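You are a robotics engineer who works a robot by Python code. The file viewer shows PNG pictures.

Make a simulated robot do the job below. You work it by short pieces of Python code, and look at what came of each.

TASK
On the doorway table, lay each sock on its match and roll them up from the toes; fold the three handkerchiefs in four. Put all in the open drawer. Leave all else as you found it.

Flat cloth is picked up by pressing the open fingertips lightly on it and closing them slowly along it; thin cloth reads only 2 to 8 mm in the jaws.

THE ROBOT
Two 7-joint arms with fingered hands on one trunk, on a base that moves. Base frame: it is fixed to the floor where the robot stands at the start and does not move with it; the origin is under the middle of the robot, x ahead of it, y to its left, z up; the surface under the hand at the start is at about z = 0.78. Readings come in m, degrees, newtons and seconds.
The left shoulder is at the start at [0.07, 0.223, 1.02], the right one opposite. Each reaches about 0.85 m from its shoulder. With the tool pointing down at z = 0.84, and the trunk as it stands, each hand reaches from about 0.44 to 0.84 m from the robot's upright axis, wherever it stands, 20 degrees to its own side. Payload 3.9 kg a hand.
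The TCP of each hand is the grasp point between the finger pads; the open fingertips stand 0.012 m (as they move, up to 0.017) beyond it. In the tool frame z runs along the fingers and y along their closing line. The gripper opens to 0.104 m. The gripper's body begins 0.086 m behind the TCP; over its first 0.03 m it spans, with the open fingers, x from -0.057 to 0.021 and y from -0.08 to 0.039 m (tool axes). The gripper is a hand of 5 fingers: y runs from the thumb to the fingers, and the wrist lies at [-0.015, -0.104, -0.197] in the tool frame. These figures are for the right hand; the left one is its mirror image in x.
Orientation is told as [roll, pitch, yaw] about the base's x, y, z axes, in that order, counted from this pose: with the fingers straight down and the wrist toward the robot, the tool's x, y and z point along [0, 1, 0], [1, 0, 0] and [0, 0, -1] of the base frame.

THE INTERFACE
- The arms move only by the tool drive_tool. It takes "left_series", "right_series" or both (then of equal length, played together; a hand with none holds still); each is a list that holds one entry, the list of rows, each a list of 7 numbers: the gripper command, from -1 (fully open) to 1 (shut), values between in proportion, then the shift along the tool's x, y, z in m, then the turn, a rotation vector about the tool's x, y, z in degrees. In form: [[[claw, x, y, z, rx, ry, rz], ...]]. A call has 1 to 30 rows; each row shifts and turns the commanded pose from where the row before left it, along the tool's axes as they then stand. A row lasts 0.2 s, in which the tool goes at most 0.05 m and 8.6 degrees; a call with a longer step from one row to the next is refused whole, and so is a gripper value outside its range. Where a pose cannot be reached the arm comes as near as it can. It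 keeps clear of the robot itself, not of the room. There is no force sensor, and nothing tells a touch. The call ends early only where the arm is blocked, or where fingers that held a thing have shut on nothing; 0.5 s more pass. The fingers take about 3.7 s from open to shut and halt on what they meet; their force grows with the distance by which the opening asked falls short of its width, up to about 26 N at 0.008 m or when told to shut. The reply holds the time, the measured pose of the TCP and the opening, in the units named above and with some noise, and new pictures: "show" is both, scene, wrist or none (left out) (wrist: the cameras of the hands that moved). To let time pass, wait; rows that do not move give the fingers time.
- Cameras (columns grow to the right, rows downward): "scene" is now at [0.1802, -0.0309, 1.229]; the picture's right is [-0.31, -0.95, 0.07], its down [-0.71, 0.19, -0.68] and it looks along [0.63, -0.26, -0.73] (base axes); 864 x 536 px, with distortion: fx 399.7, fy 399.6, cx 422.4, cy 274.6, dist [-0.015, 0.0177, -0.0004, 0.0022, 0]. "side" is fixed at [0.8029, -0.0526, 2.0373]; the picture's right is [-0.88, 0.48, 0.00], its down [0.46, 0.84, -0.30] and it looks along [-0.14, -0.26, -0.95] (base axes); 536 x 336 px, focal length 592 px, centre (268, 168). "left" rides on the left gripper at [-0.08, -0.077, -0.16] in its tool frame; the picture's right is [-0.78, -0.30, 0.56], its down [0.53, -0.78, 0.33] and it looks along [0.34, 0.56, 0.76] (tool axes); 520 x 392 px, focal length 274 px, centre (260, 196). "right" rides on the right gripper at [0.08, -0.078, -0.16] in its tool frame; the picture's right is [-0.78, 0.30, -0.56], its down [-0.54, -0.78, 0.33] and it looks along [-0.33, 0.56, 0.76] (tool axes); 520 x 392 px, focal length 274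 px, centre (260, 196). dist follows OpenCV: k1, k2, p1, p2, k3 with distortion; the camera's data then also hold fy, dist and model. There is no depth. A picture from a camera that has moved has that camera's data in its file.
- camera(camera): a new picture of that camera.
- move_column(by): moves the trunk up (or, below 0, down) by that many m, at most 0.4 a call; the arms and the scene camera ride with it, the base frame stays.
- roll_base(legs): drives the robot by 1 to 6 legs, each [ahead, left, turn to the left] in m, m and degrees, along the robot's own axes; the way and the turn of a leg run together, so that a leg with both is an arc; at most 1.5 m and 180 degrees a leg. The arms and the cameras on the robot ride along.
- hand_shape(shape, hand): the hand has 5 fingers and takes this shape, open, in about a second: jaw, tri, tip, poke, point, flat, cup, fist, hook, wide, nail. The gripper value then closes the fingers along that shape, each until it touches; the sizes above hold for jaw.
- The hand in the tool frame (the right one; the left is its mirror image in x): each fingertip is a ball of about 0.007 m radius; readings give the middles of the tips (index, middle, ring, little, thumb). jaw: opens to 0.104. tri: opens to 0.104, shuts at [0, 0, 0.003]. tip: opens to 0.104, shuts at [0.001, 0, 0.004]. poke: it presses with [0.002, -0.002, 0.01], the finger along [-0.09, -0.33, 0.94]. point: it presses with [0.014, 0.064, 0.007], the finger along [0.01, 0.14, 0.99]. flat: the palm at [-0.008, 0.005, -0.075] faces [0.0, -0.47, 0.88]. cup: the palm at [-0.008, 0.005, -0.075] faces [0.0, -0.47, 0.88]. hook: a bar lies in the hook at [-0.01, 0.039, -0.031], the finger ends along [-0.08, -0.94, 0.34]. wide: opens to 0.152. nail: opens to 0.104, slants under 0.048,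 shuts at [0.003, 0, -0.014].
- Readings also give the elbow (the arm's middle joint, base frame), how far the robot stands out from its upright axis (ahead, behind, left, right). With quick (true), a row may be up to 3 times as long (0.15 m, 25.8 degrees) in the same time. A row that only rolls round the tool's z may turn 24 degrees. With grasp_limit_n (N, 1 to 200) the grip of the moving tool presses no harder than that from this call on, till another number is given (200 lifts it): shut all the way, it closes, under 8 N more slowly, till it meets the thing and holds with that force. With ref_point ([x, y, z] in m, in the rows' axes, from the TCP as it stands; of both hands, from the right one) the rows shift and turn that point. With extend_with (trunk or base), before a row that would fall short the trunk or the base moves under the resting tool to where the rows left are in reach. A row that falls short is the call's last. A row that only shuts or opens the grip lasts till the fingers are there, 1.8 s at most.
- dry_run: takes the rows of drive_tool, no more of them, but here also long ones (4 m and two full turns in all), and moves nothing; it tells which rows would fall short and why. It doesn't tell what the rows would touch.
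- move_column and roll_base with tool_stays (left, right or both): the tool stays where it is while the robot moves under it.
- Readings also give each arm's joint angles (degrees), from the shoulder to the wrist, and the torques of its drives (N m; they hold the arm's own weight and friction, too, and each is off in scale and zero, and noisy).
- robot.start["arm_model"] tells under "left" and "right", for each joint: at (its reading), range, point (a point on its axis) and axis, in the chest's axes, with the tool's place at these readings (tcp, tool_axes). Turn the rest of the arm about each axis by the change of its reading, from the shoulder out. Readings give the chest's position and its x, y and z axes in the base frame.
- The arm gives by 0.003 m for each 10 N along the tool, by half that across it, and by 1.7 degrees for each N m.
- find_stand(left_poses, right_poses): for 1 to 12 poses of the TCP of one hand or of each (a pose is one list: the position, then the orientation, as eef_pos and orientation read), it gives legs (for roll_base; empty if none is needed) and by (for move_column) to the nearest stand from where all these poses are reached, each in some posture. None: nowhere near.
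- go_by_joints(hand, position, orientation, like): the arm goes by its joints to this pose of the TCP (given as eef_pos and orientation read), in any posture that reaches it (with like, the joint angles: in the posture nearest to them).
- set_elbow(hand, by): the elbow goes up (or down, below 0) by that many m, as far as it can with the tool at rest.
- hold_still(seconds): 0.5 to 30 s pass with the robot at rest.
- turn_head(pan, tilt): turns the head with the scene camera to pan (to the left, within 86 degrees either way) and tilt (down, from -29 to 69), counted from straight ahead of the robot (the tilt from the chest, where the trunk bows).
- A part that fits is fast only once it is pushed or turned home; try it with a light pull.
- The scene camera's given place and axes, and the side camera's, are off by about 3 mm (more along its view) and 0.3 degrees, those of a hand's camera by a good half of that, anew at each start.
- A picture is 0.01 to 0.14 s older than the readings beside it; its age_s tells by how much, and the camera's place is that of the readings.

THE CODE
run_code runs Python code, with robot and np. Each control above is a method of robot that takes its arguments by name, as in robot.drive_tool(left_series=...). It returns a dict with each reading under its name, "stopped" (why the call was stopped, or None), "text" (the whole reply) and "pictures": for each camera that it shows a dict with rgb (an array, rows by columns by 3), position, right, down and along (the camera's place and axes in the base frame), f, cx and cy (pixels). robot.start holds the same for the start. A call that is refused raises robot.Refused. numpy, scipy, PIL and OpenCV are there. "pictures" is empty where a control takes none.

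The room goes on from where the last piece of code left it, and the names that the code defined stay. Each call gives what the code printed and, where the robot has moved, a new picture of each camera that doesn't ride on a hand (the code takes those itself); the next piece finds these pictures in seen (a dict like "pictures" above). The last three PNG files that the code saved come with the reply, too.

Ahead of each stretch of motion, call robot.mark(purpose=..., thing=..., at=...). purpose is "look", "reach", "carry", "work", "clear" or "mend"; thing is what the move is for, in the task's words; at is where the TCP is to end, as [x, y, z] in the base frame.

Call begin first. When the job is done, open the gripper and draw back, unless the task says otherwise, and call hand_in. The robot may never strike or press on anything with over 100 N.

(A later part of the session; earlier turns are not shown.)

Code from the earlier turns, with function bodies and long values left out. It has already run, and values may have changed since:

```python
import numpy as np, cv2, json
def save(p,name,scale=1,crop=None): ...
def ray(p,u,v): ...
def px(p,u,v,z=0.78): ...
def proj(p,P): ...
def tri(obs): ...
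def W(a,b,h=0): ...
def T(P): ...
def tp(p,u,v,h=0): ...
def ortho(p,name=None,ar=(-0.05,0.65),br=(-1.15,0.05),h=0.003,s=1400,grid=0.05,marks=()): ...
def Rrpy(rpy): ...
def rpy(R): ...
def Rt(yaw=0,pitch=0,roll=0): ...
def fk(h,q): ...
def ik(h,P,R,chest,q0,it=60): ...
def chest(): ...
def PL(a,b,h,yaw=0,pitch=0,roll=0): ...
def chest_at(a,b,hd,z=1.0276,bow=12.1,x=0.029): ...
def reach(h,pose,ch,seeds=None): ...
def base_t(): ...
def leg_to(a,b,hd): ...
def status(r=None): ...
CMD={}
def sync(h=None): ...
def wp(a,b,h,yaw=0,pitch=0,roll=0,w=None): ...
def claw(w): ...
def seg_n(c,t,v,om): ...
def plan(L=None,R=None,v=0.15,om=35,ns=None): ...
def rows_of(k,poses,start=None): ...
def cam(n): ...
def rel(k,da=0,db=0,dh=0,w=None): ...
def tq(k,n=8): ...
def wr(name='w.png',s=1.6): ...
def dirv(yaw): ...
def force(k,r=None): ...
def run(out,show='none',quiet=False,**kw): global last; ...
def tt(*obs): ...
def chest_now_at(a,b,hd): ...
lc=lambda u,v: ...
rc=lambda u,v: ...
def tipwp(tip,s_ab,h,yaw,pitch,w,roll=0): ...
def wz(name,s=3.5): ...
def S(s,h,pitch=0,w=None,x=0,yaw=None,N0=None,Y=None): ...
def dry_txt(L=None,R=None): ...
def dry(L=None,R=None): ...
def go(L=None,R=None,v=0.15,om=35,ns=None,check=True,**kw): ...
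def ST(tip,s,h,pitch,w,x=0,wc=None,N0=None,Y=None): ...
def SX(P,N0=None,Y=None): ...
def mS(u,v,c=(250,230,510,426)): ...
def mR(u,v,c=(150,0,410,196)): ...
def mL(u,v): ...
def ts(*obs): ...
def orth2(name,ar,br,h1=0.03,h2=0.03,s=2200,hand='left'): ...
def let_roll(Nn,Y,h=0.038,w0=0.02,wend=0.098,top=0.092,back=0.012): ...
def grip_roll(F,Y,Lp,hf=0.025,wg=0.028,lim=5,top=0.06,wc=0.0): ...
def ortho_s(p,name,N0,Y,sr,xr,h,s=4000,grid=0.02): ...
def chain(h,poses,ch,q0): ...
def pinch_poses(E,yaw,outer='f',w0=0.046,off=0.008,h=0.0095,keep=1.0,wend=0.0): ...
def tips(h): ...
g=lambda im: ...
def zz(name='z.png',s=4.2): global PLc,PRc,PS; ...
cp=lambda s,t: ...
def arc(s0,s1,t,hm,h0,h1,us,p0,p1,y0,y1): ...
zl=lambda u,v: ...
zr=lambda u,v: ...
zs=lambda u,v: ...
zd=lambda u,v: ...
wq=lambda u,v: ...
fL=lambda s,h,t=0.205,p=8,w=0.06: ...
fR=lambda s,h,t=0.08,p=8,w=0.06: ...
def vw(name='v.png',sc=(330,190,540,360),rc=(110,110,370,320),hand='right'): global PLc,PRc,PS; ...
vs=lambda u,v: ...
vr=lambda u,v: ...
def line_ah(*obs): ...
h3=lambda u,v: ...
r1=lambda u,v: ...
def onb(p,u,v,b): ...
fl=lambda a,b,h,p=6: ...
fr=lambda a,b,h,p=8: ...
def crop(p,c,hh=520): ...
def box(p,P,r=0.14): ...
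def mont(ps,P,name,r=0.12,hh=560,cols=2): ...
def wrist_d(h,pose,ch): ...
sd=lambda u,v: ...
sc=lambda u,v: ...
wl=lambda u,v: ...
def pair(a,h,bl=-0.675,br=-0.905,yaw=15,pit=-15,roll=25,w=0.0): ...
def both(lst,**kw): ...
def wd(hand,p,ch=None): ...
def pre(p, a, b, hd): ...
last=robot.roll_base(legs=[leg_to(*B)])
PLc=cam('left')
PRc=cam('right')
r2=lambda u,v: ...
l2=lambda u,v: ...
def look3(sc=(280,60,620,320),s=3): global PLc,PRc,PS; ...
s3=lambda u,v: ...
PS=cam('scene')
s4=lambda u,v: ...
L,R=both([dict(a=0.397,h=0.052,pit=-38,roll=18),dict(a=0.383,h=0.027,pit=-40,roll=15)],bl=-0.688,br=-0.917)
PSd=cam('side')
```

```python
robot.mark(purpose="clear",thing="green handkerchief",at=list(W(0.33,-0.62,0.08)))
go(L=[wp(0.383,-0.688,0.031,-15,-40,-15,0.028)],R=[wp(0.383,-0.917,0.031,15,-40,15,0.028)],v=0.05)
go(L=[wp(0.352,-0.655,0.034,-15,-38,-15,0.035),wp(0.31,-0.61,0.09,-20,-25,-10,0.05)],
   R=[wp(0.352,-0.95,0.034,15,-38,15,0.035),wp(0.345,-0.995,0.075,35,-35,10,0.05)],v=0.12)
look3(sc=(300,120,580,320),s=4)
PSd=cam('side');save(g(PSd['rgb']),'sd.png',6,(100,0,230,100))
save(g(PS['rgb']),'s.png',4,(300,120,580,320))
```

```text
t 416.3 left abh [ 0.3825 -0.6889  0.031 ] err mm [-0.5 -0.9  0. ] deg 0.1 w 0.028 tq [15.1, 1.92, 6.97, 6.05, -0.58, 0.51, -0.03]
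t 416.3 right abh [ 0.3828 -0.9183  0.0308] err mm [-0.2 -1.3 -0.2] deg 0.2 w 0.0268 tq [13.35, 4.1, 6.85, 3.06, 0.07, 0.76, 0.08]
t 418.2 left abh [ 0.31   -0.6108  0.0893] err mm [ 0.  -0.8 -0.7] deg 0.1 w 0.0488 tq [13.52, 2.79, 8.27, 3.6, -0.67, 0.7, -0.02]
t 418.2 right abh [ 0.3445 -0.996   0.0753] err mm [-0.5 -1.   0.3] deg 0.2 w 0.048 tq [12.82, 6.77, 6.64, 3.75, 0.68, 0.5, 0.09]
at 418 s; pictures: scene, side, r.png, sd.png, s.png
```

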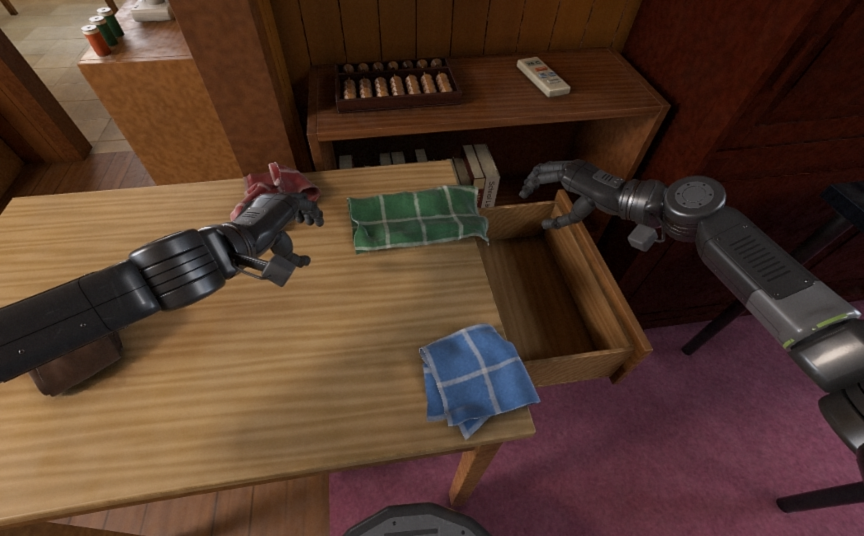

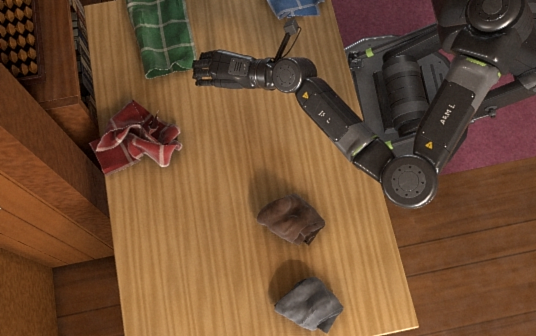

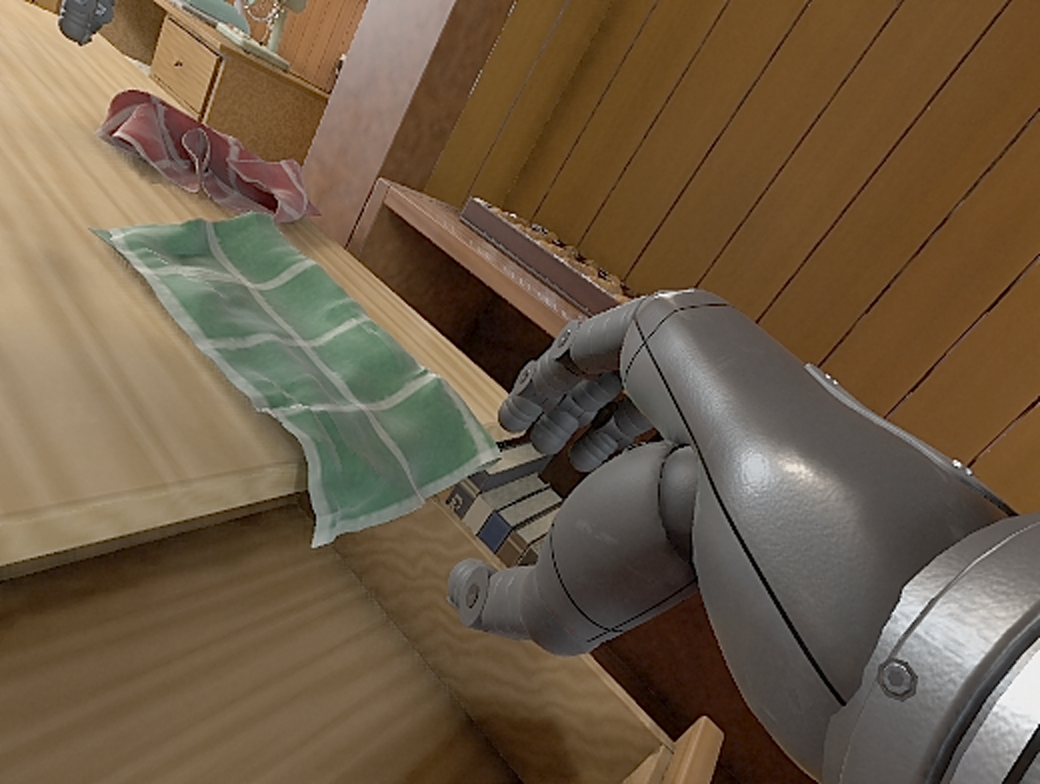

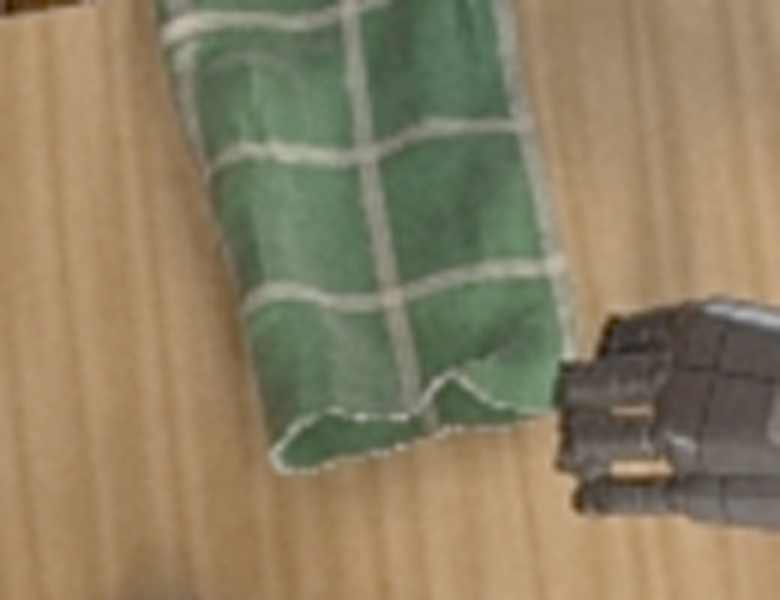

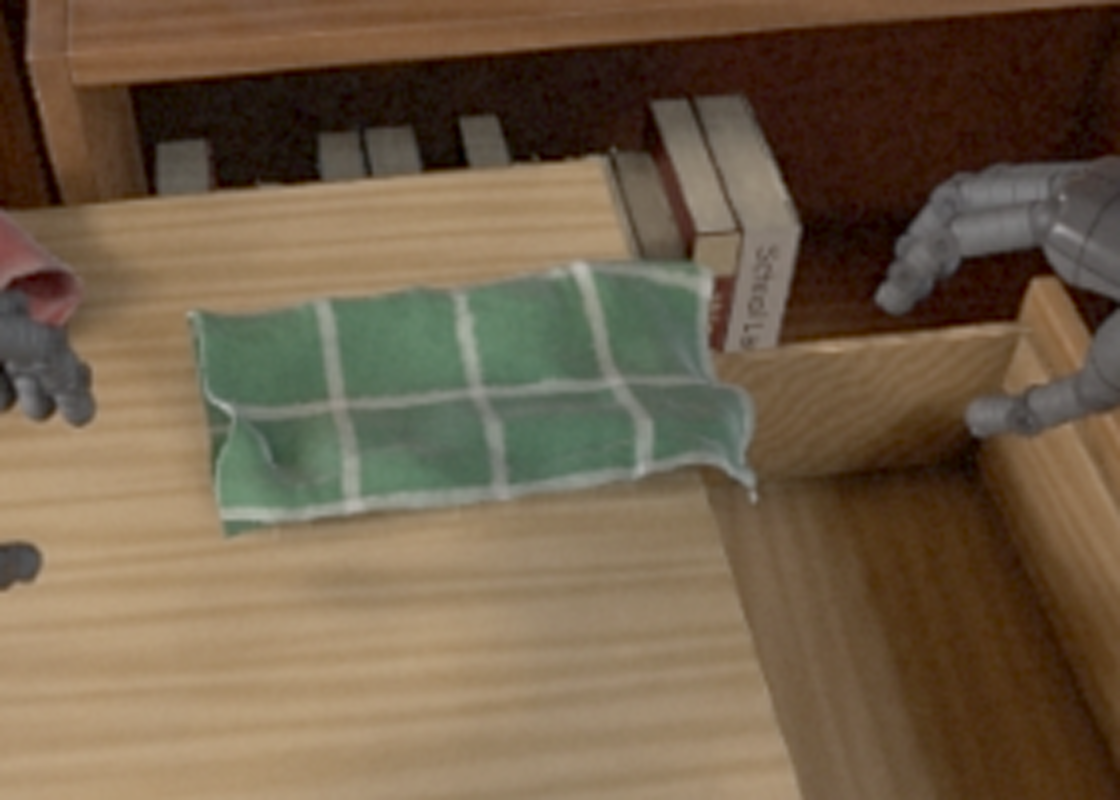

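```python
print('farR');tt(s4(712,268),r2(497,455))
print('l1R');tt(s4(725,385),r2(422,503))
print('A');tt(s4(753,500),r2(313,548))
print('x13');tt(s4(617,383),r2(367,408))
print('x12');tt(s4(478,392),r2(308,345),(PSd,100+365/6,152/6))
print('x11');tt(s4(338,405),r2(255,288),(PSd,100+393/6,297/6))
print('t2');tt(s4(500,497),r2(203,347),(PSd,100+530/6,125/6))
print('t1');tt(s4(352,510),r2(143,272),(PSd,100+565/6,265/6))
print('t3');tt(s4(643,473),r2(268,410))
print('BL');tt(s4(227,535),r2(90,229))
print('G3');tt(s4(218,513),r2(110,232))
print('farL');tt(s4(190,313),r2(270,215),(PSd,100+272/6,460/6))
print('l1L');tt(s4(228,410),r2(210,222),(PSd,100+410/6,412/6))
save(g(PRc['rgb']),'r.png',5,(110,170,280,300))
save(g(PLc['rgb']),'l.png',2)
```

```text
farR
[ 0.4854 -0.9315  0.0105] [2.2 2.2]
l1R
[ 0.4309 -0.929  -0.0188] [1. 1.]
A
[ 0.3593 -0.9266 -0.028 ] [1.4 1.4]
x13
[ 0.4197 -0.869   0.0048] [1.2 1.2]
x12
[ 0.4206 -0.8006  0.0043] [1.5 3.4 4.1]
x11
[ 0.4202 -0.733   0.0054] [2.2 4.6 5.1]
t2
[ 0.3538 -0.8008  0.0014] [1.3 3.  3.7]
t1
[ 0.3506 -0.7322  0.0066] [2.  3.4 4.3]
t3
[ 0.3537 -0.8673  0.0094] [0.4 0.4]
BL
[ 3.508e-01 -6.735e-01 -1.000e-04] [1.1 1.1]
G3
[ 0.364  -0.67   -0.0007] [2.2 2.2]
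farL
[ 0.4695 -0.6615  0.0305] [4.2 1.6 4.2]
l1L
[ 0.4155 -0.6764  0.0189] [3.4 3.  3.2]
at 418 s; pictures: r.png, l.png
```

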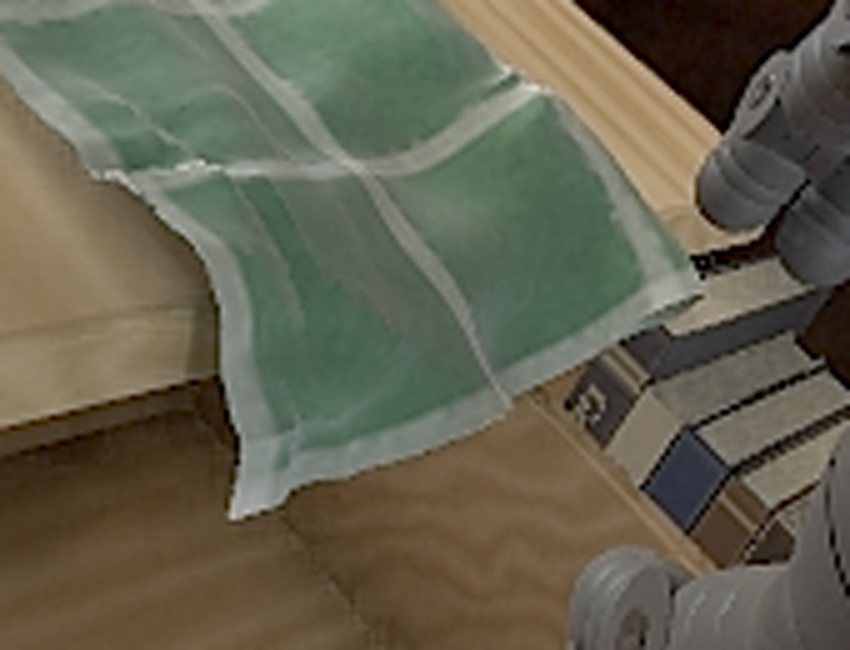

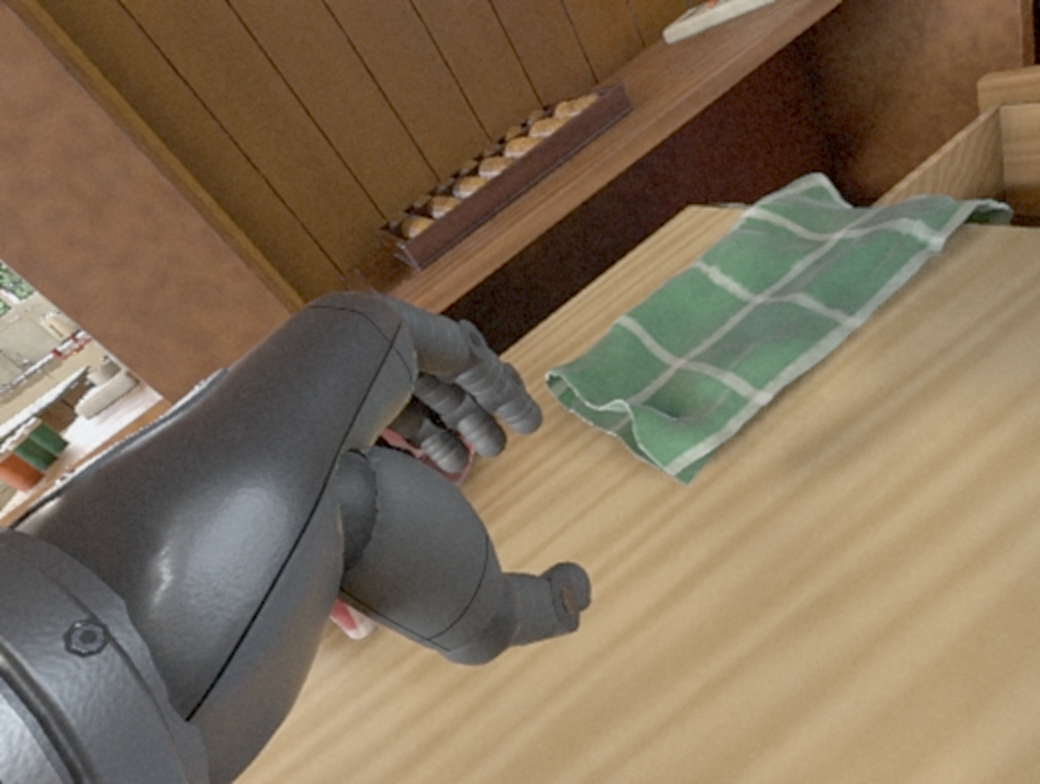

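```python
print(last['chest position'],T(np.array(last['chest position'])),last['trunk travel left (down, up)'])
def fold2(a,yaw,roll,pe=35,bend=-0.695):
    return [wp(a,-0.925,-0.005,yaw,-45,roll,0.07),wp(a,-0.877,-0.010,yaw,-45,roll,0.07),wp(a,-0.906,0.009,yaw,-45,roll,0.0),
            wp(a,-0.88,0.075,yaw,-30,roll,0.0),wp(a,-0.80,0.115,yaw,0,roll,0.0),wp(a,-0.73,0.085,yaw,22,roll,0.0),wp(a,bend,0.03,yaw,pe,roll,0.0)]
for yaw in (90,75,60):
    for roll in (-45,-30,-15,0):
        print(yaw,roll,dry_txt(None,fold2(0.425,yaw,roll))[:230].replace('\n',' '))
```

```text
[0.0582, -0.543, 1.1334] [-0.24990037 -0.70057106  0.3534    ] [-0.248, 0.143]
90 -45 right hand would fall short: row 1 (row 1: the arm is stretched; short by 0.006 m and 2.0 degrees; another posture of the arm reaches the last pose; with extend_with the robot looks for a place from which the rows are in reach) ri
90 -30 right hand would fall short: row 1, 2, 3 (row 1: the arm is stretched; short by 0.032 m and 11.0 degrees; another posture of the arm reaches the last pose; with extend_with the robot looks for a place from which the rows are in re
90 -15 right hand would fall short: row 1, 2, 3, 4, 5, 6, 7 (row 1: the arm is stretched; short by 0.054 m and 18.0 degrees; the last pose is in reach with the trunk moved by -0.1 m; with extend_with the robot looks for a place from whic
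90 0 right hand would fall short: row 1, 2, 3, 4, 5, 6, 7 (row 1: the arm is stretched; short by 0.07 m and 26.0 degrees; no clear posture reaches the last pose from here; it does with the base 0.1 m ahead and 0.0 to the left and the t
75 -45 every row is in reach right fingertips at the last pose, as now bent (base frame): [[0.714, -0.722, 0.786], [0.728, -0.723, 0.796], [0.741, -0.72, 0.807], [0.749, -0.71, 0.822], [0.69, -0.766, 0.827]]
75 -30 right hand would fall short: row 7 (row 7: joint 2 at its end (1 is at the shoulder); short by 0.012 m and 2.0 degrees; the last pose is in reach with the trunk moved by -0.15 m; with extend_with the robot looks for a place from w
75 -15 right hand would fall short: row 1, 2, 3, 6, 7 (row 1: the arm is stretched; short by 0.026 m and 6.0 degrees; the last pose is in reach with the trunk moved by -0.15 m; with extend_with the robot looks for a place from which the 
75 0 right hand would fall short: row 1, 2, 3, 4, 5, 6, 7 (row 1: the arm is stretched; short by 0.052 m and 14.0 degrees; no clear posture reaches the last pose from here; it does with the base 0.1 m ahead and 0.0 to the left and the 
60 -45 right hand would fall short: row 7 (row 7: the arm would meet the other arm; short by 0.011 m and 2.0 degrees; the last pose is in reach with the trunk moved by -0.1 m; with extend_with the robot looks for a place from which the r
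60 -30 right hand would fall short: row 7 (row 7: joint 2 at its end (1 is at the shoulder); short by 0.031 m and 6.0 degrees; the last pose is in reach with the trunk moved by -0.2 m; with extend_with the robot looks for a place from wh
60 -15 right hand would fall short: row 6, 7 (row 6: the arm is stretched; short by 0.006 m and 2.0 degrees; the last pose is in reach with the trunk moved by -0.2 m; with extend_with the robot looks for a place from which the rows are i
60 0 right hand would fall short: row 1, 2, 3, 6, 7 (row 1: the arm is stretched; short by 0.022 m and 4.0 degrees; no clear posture reaches the last pose from here; it does with the base 0.1 m ahead and 0.0 to the left and the trunk m
at 418 s; pictures: scene, side
```

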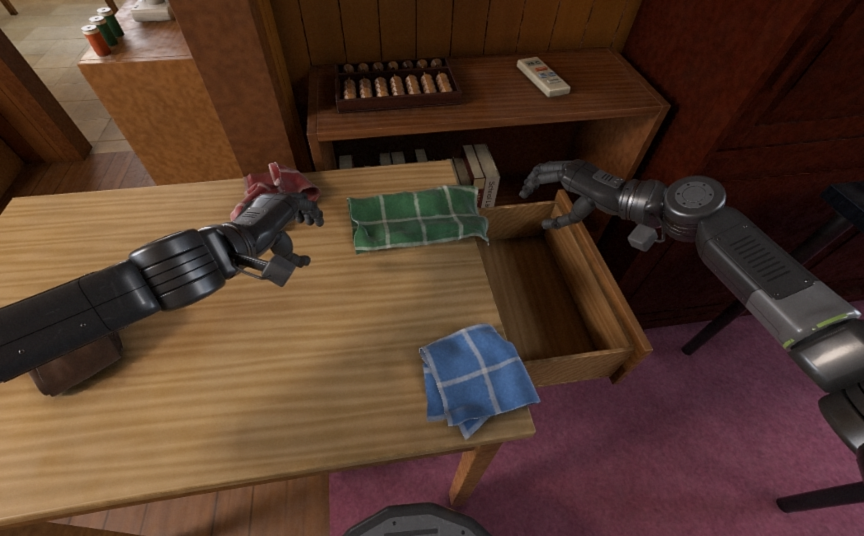

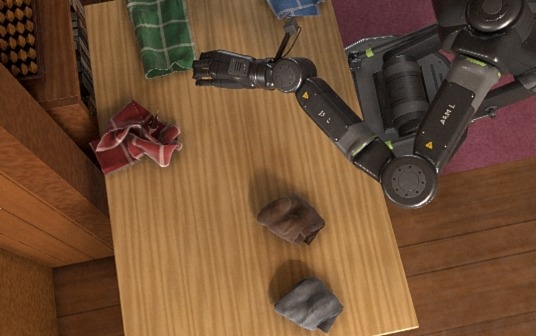

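```python
for Bt in ((-0.242,-0.70,12),(-0.242,-0.70,20)):
  for yaw in (90,75):
    for roll in (-30,-20,-10):
        R=[pre(p,*Bt) for p in [CMD['right']]+fold2(0.425,yaw,roll)]
        print(Bt[2],yaw,roll,dry_txt(None,R)[:150].replace('\n',' '))
print(last['stands out'])
```

```text
12 90 -30 every row is in reach right fingertips at the last pose, as now bent (base frame): [[0.634, -0.889, 0.787], [0.649, -0.893, 0.794], [0.664, -0.894, 0.
12 90 -20 right hand would fall short: row 2, 3, 4 (row 2: the arm is stretched; short by 0.014 m and 4.0 degrees; another posture of the arm reaches the last p
12 90 -10 right hand would fall short: row 2, 3, 4, 5 (row 2: the arm is stretched; short by 0.03 m and 10.0 degrees; another posture of the arm reaches the las
12 75 -30 every row is in reach right fingertips at the last pose, as now bent (base frame): [[0.639, -0.893, 0.787], [0.652, -0.9, 0.794], [0.666, -0.905, 0.80
12 75 -20 every row is in reach right fingertips at the last pose, as now bent (base frame): [[0.638, -0.892, 0.787], [0.651, -0.901, 0.792], [0.666, -0.908, 0.
12 75 -10 right hand would fall short: row 8 (row 8: the arm is stretched; short by 0.004 m and 1.0 degrees; the last pose is in reach with the trunk moved by -
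20 90 -30 every row is in reach right fingertips at the last pose, as now bent (base frame): [[0.58, -0.965, 0.787], [0.595, -0.971, 0.794], [0.609, -0.974, 0.8
20 90 -20 every row is in reach right fingertips at the last pose, as now bent (base frame): [[0.58, -0.964, 0.787], [0.594, -0.972, 0.792], [0.609, -0.977, 0.7
20 90 -10 right hand would fall short: row 2, 3, 4 (row 2: the arm is stretched; short by 0.017 m and 6.0 degrees; another posture of the arm reaches the last p
20 75 -30 every row is in reach right fingertips at the last pose, as now bent (base frame): [[0.585, -0.969, 0.787], [0.597, -0.978, 0.794], [0.61, -0.985, 0.8
20 75 -20 every row is in reach right fingertips at the last pose, as now bent (base frame): [[0.584, -0.968, 0.787], [0.596, -0.979, 0.792], [0.609, -0.988, 0.
20 75 -10 every row is in reach right fingertips at the last pose, as now bent (base frame): [[0.584, -0.967, 0.788], [0.595, -0.98, 0.79], [0.608, -0.991, 0.79
[0.66, 0.39, 0.54, 0.54]
at 418 s; pictures: scene, side
```

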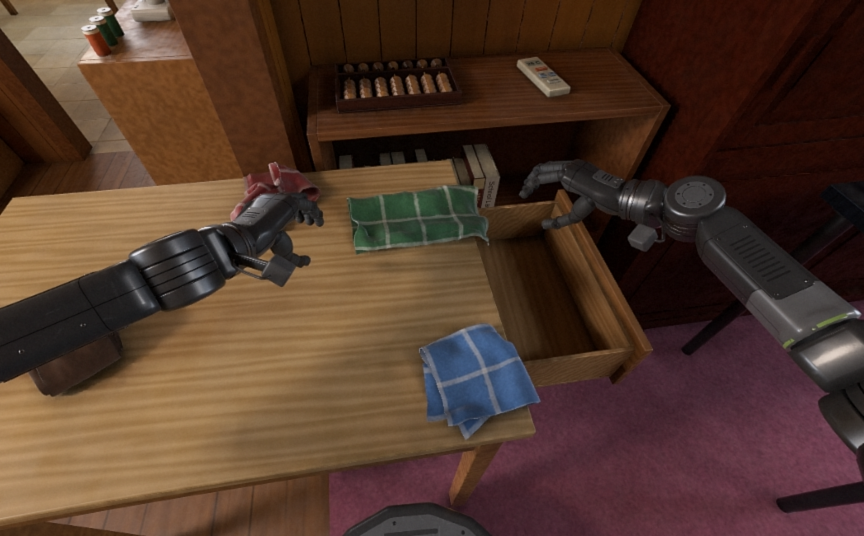

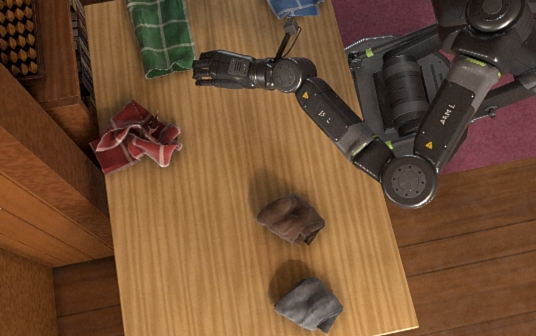

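```python
robot.mark(purpose="reach",thing="green handkerchief, right end",at=list(W(0.425,-0.906,0.009)))
last=robot.roll_base(legs=[[0,0,19]],tool_stays='right'); sync()
print(base_t());status()
F=fold2(0.425,85,-25)
R=[wp(0.41,-0.965,0.005,80,-45,-22,0.07)]
print(dry_txt(None,R+F)[:300])
go(R=R,v=0.12,om=40)
look3(sc=(380,150,680,370),s=4)
print(tips('right'))
```

```text
[-0.24401313 -0.70028761 15.5       ]
t 421.4 stopped None
left abh [ 0.2496 -0.435   0.0903] rpy [ -9.9 -25.   -0.9] w 0.0488 q [61.1, 52.0, -73.3, 113.1, 19.8, -40.9, 66.8] tq [13.87, 2.74, 8.2, 3.89, -0.7, 0.62, -0.04]
right abh [ 0.3457 -0.9936  0.0753] rpy [  9.9 -35.2  35.1] w 0.048 q [-9.0, 70.9, 1.2, 90.8, 146.4, -27.3, -74.2] tq [5.71, 12.58, 8.23, 2.47, 0.69, 0.24, 0.07]
every row is in reach
right fingertips at the last pose, as now bent (base frame): [[0.709, -0.718, 0.787], [0.725, -0.72, 0.793], [0.74, -0.719, 0.801], [0.752, -0.711, 0.814], [0.694, -0.766, 0.827]]
t 422.8 right abh [ 0.4105 -0.964   0.0055] err mm [0.5 1.  0.5] deg 0.3 w 0.0692 tq [10.31, 10.53, 3.98, 4.2, 1.19, -0.13, 0.13]
[[ 0.41182055 -0.93017082  0.03065497]
 [ 0.42714563 -0.9375612   0.03478948]
 [ 0.43960444 -0.9472923   0.04267706]
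 [ 0.44636583 -0.95889174  0.05601521]
 [ 0.40764282 -0.99155858 -0.02636388]]
at 423 s; pictures: scene, side, s.png, l.png, r.png
```

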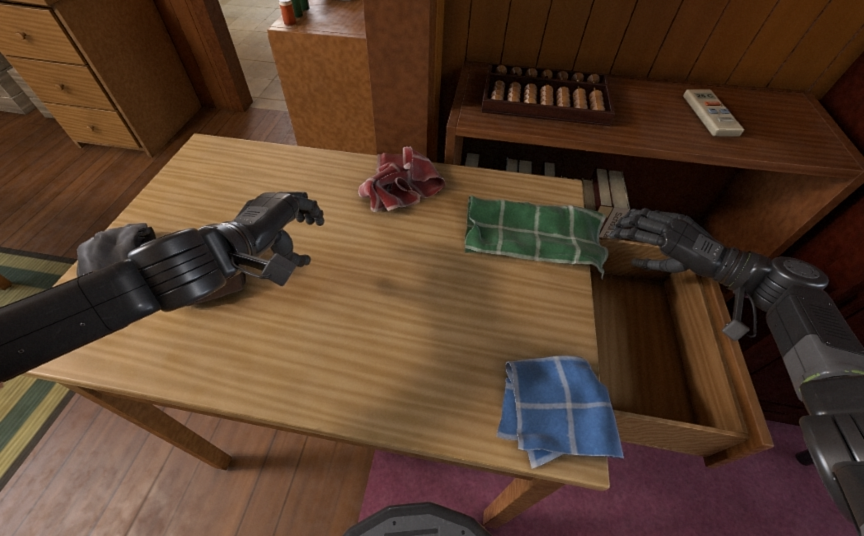

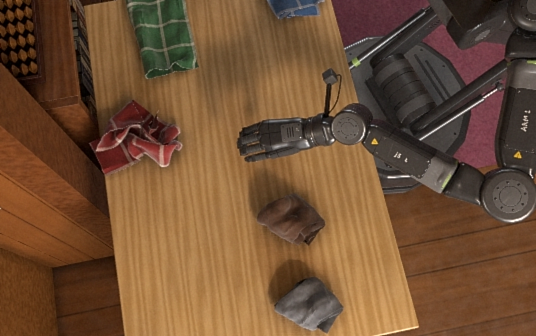

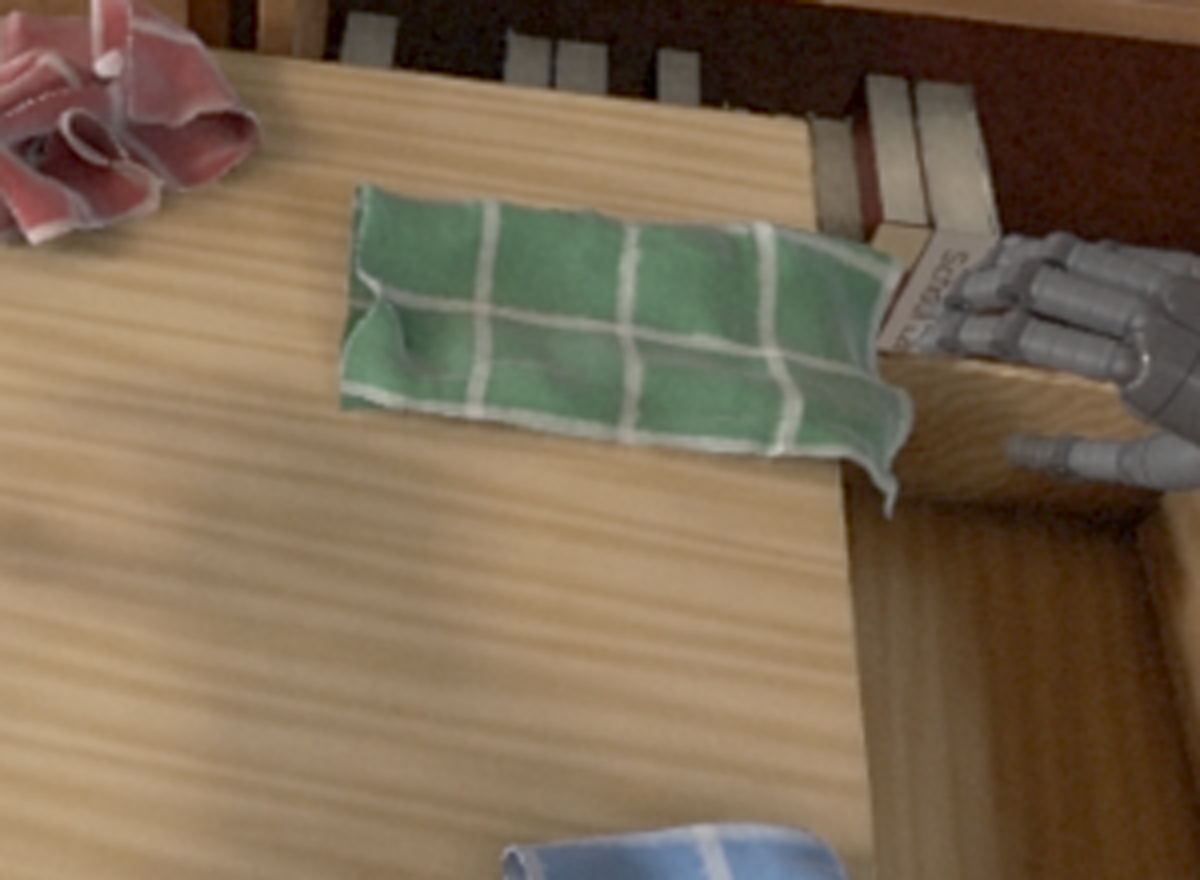

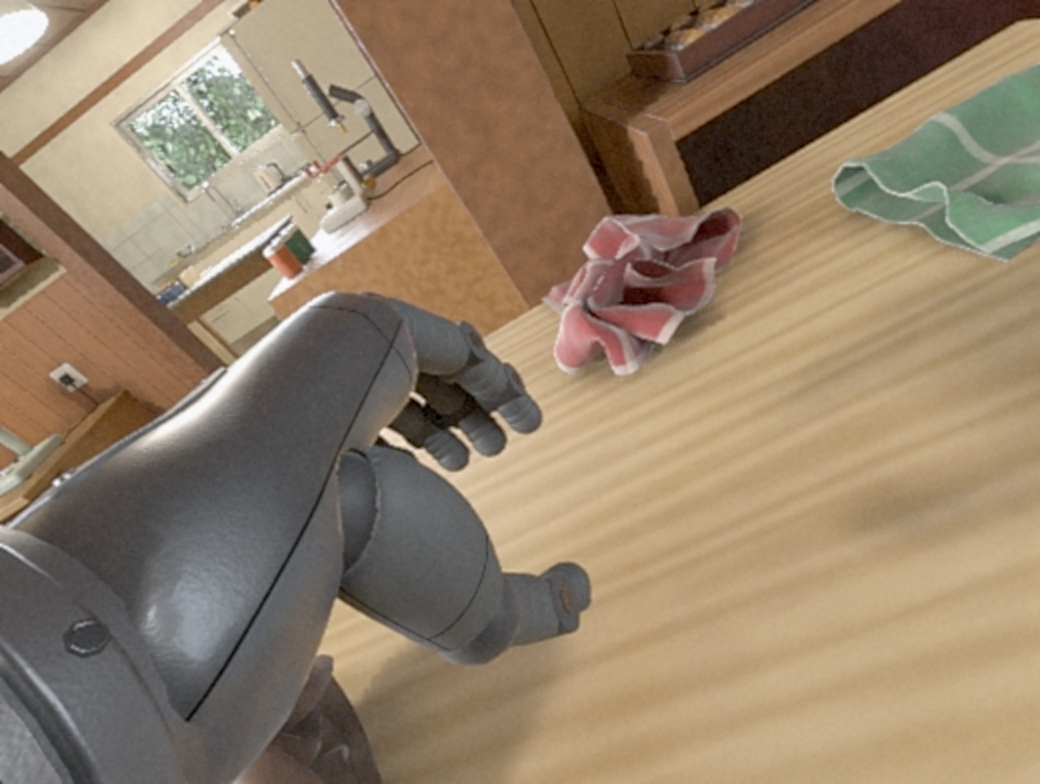

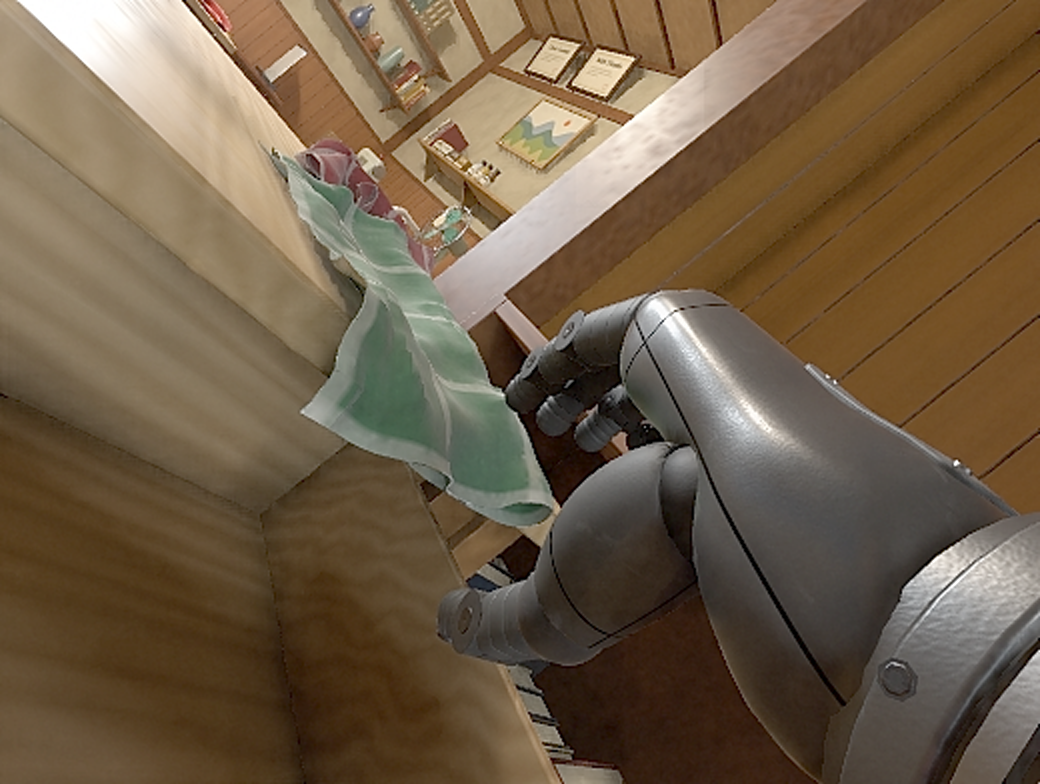

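```python
def ona(p,u,v,a):
    o=T(np.array(p['position']));P1=np.array(tp(p,u,v,-0.3));d=P1-o
    return o+d*(a-o[0])/d[0]
print(T(np.array(PRc['position'])))
for (u,v),a in (((302,412),0.359),((410,466),0.42),((410,466),0.44),((448,490),0.43),((450,492),0.45),((520,527),0.48),((335,368),0.36)):
    print((u,v),np.round(ona(PRc,u/2,v/2,a),3))
for P in ((0.431,-0.929,-0.019),(0.42,-0.893,0),(0.42,-0.893,-0.02),(0.3,-0.893,0),(0.3,-0.893,-0.02),(0.425,-0.905,-0.042)): print(P,proj(PRc,W(*P))*2)
save(g(PRc['rgb']),'r.png',6,(140,130,290,280))
```

```text
[ 0.25491371 -1.07751673  0.0343    ]
(302, 412) [ 0.359 -0.923 -0.029]
(410, 466) [ 0.42  -0.914 -0.025]
(410, 466) [ 0.44  -0.894 -0.032]
(448, 490) [ 0.43  -0.929 -0.018]
(450, 492) [ 0.45  -0.914 -0.023]
(520, 527) [ 0.48  -0.934 -0.01 ]
(335, 368) [ 0.36  -0.913 -0.013]
(0.431, -0.929, -0.019) [446.77282838 491.96245446]
(0.42, -0.893, 0) [438.33016432 400.44509764]
(0.42, -0.893, -0.02) [403.86385156 428.07077536]
(0.3, -0.893, 0) [214.65465937 186.809284  ]
(0.3, -0.893, -0.02) [161.85379918 229.74767236]
(0.425, -0.905, -0.042) [380.06972819 481.10040759]
at 423 s; pictures: r.png
```

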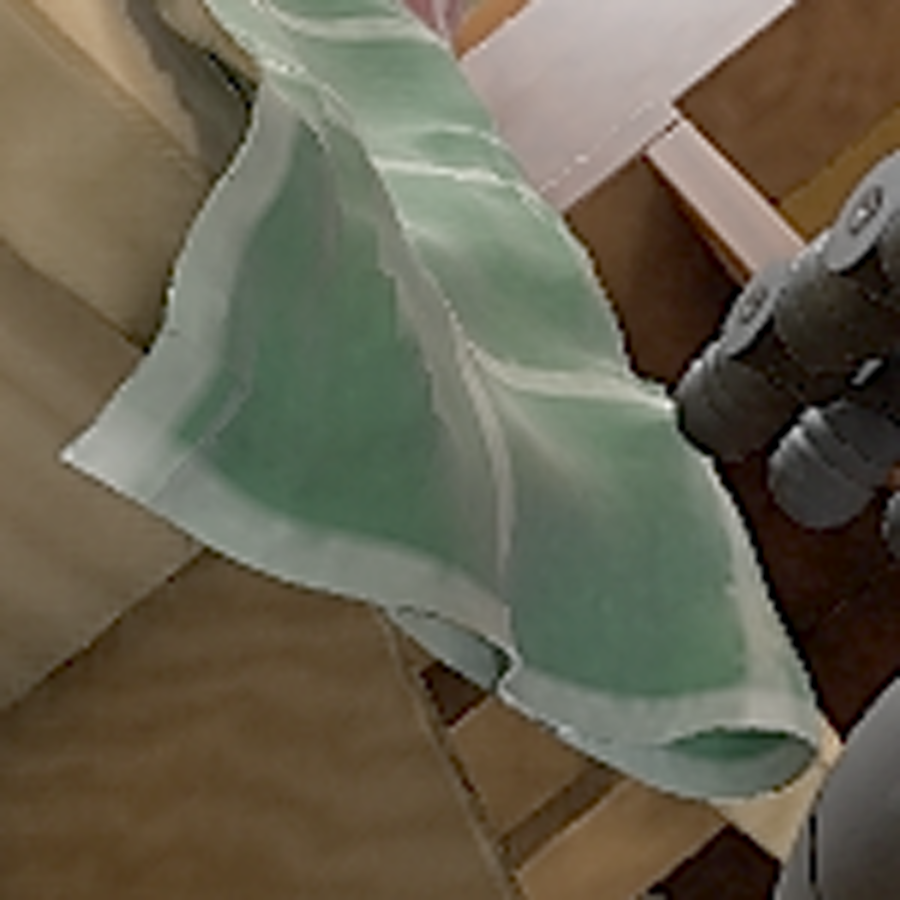

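```python
a=0.434;Y=85;Ro=-24
go(R=[wp(a-0.004,-0.925,-0.008,83,-45,-23,0.07),wp(a,-0.8775,-0.008,Y,-45,Ro,0.07)],v=0.08)
print(np.round(tips('right')[[0,4]],4))
p1=cam('right')
go(R=[wp(a,-0.8875,0.005,Y,-45,Ro,0.04),wp(a,-0.898,0.011,Y,-45,Ro,0.016)],ns=[6,5])
print(np.round(tips('right')[[0,4]],4))
p2=cam('right')
save(np.hstack([g(p1['rgb'])[100:330,130:380],g(p2['rgb'])[100:330,130:380]]),'r.png',3)
PS=cam('scene');save(g(PS['rgb']),'s.png',5,(520,170,700,310))
```

```text
t 424.5 right abh [ 0.434  -0.8771 -0.0081] err mm [ 0.   0.4 -0.1] deg 0.1 w 0.0692 tq [12.56, 7.85, 3.76, 4.8, 1.27, -0.14, 0.16]
[[ 0.4329 -0.8431  0.0169]
 [ 0.4334 -0.9049 -0.0399]]
t 427.2 right abh [ 0.4341 -0.8977  0.0112] err mm [0.1 0.3 0.2] deg 0.2 w 0.0184 tq [12.19, 7.86, 4.34, 4.7, 1.3, -0.1, 0.13]
[[ 0.4314 -0.8853  0.0167]
 [ 0.4338 -0.9045  0.0027]]
at 427 s; pictures: scene, side, r.png, s.png
```

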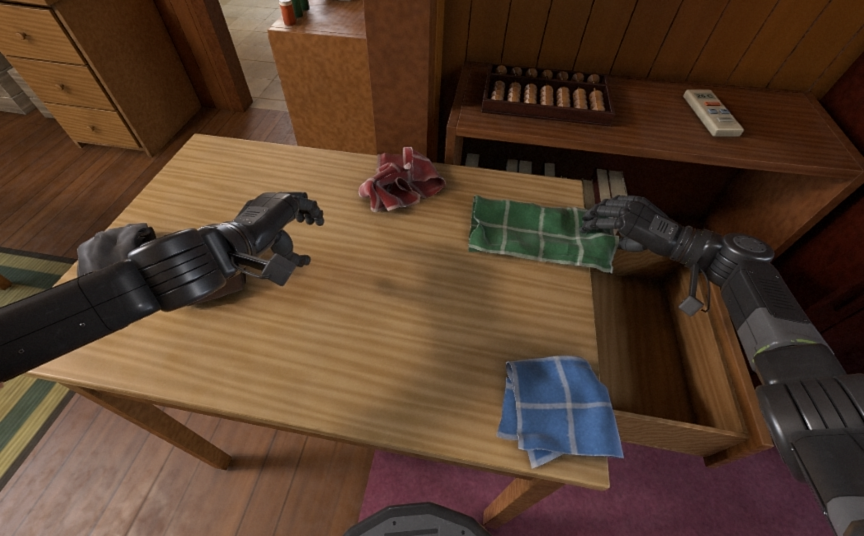

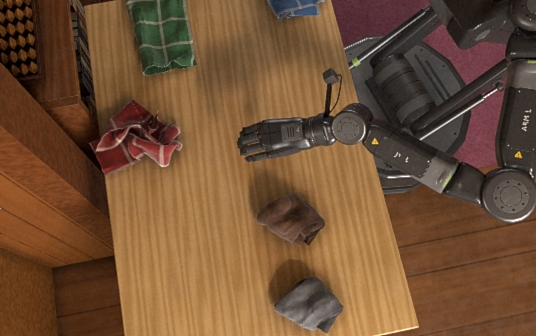

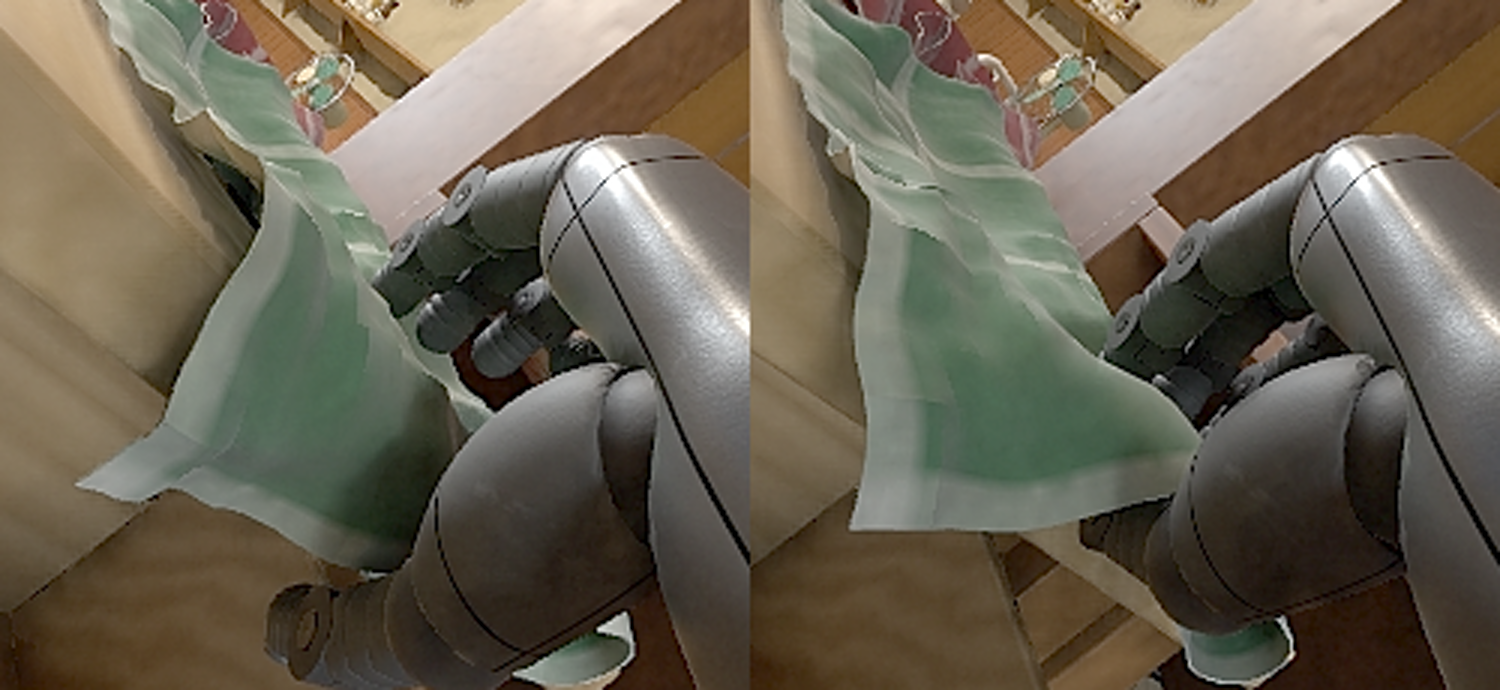

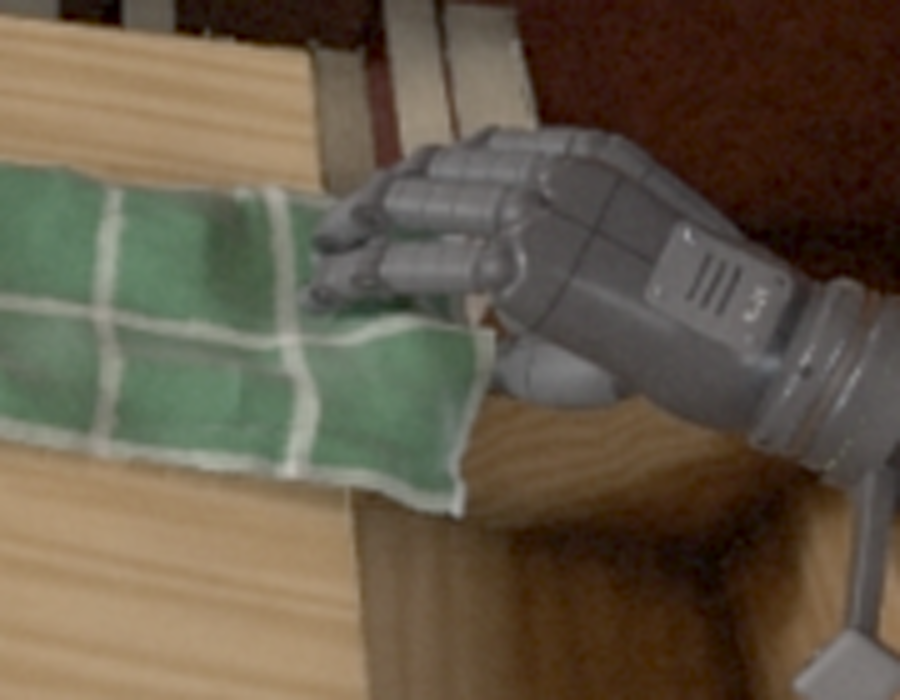

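```python
def shut(hand,p=None,n=None,lim=15):
    q=list(p) if p is not None else list(CMD[hand]);q[2]=0.0
    kw={'L' if hand=='left' else 'R':[q]}
    try: go(**kw,grasp_limit_n=lim,**({'ns':[n]} if n else {}))
    except Exception as e:
        print('EX',str(e)[:200]);CMD[hand][2]=0.0
shut('right',wp(a,-0.914,0.016,Y,-45,Ro,0.0),n=5)
status()
robot.mark(purpose="work",thing="green handkerchief, second fold",at=list(W(0.43,-0.70,0.03)))
go(R=[wp(a,-0.89,0.07,Y,-32,Ro,0.0),wp(a,-0.83,0.112,Y,-8,Ro,0.0)],v=0.1,om=35)
look3(sc=(430,100,700,310),s=4)
```

```text
t 429.6 right abh [ 0.4342 -0.9128  0.0174] err mm [0.2 1.2 1.4] deg 0.1 w 0.0024 tq [11.82, 8.86, 4.28, 4.45, 1.24, -0.11, 0.12]
t 429.6 stopped None
left abh [ 0.2502 -0.4349  0.09  ] rpy [ -9.9 -24.9  -0.9] w 0.0488 q [61.1, 52.0, -73.3, 113.2, 19.8, -40.9, 66.8] tq [13.59, 3.28, 8.23, 3.75, -0.69, 0.69, -0.02]
right abh [ 0.4342 -0.9128  0.0174] rpy [-24.1 -45.1  85. ] w 0.0024 q [39.9, 39.5, -13.6, 39.1, 129.3, -72.6, -117.9] tq [11.82, 8.86, 4.28, 4.45, 1.24, -0.11, 0.12]
t 431.5 right abh [ 0.4343 -0.8289  0.1133] err mm [0.3 1.1 1.3] deg 0.1 w 0.0028 tq [13.56, 4.91, 7.43, 2.58, 0.66, 0.71, 0.07]
at 432 s; pictures: scene, side, s.png, l.png, r.png
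```

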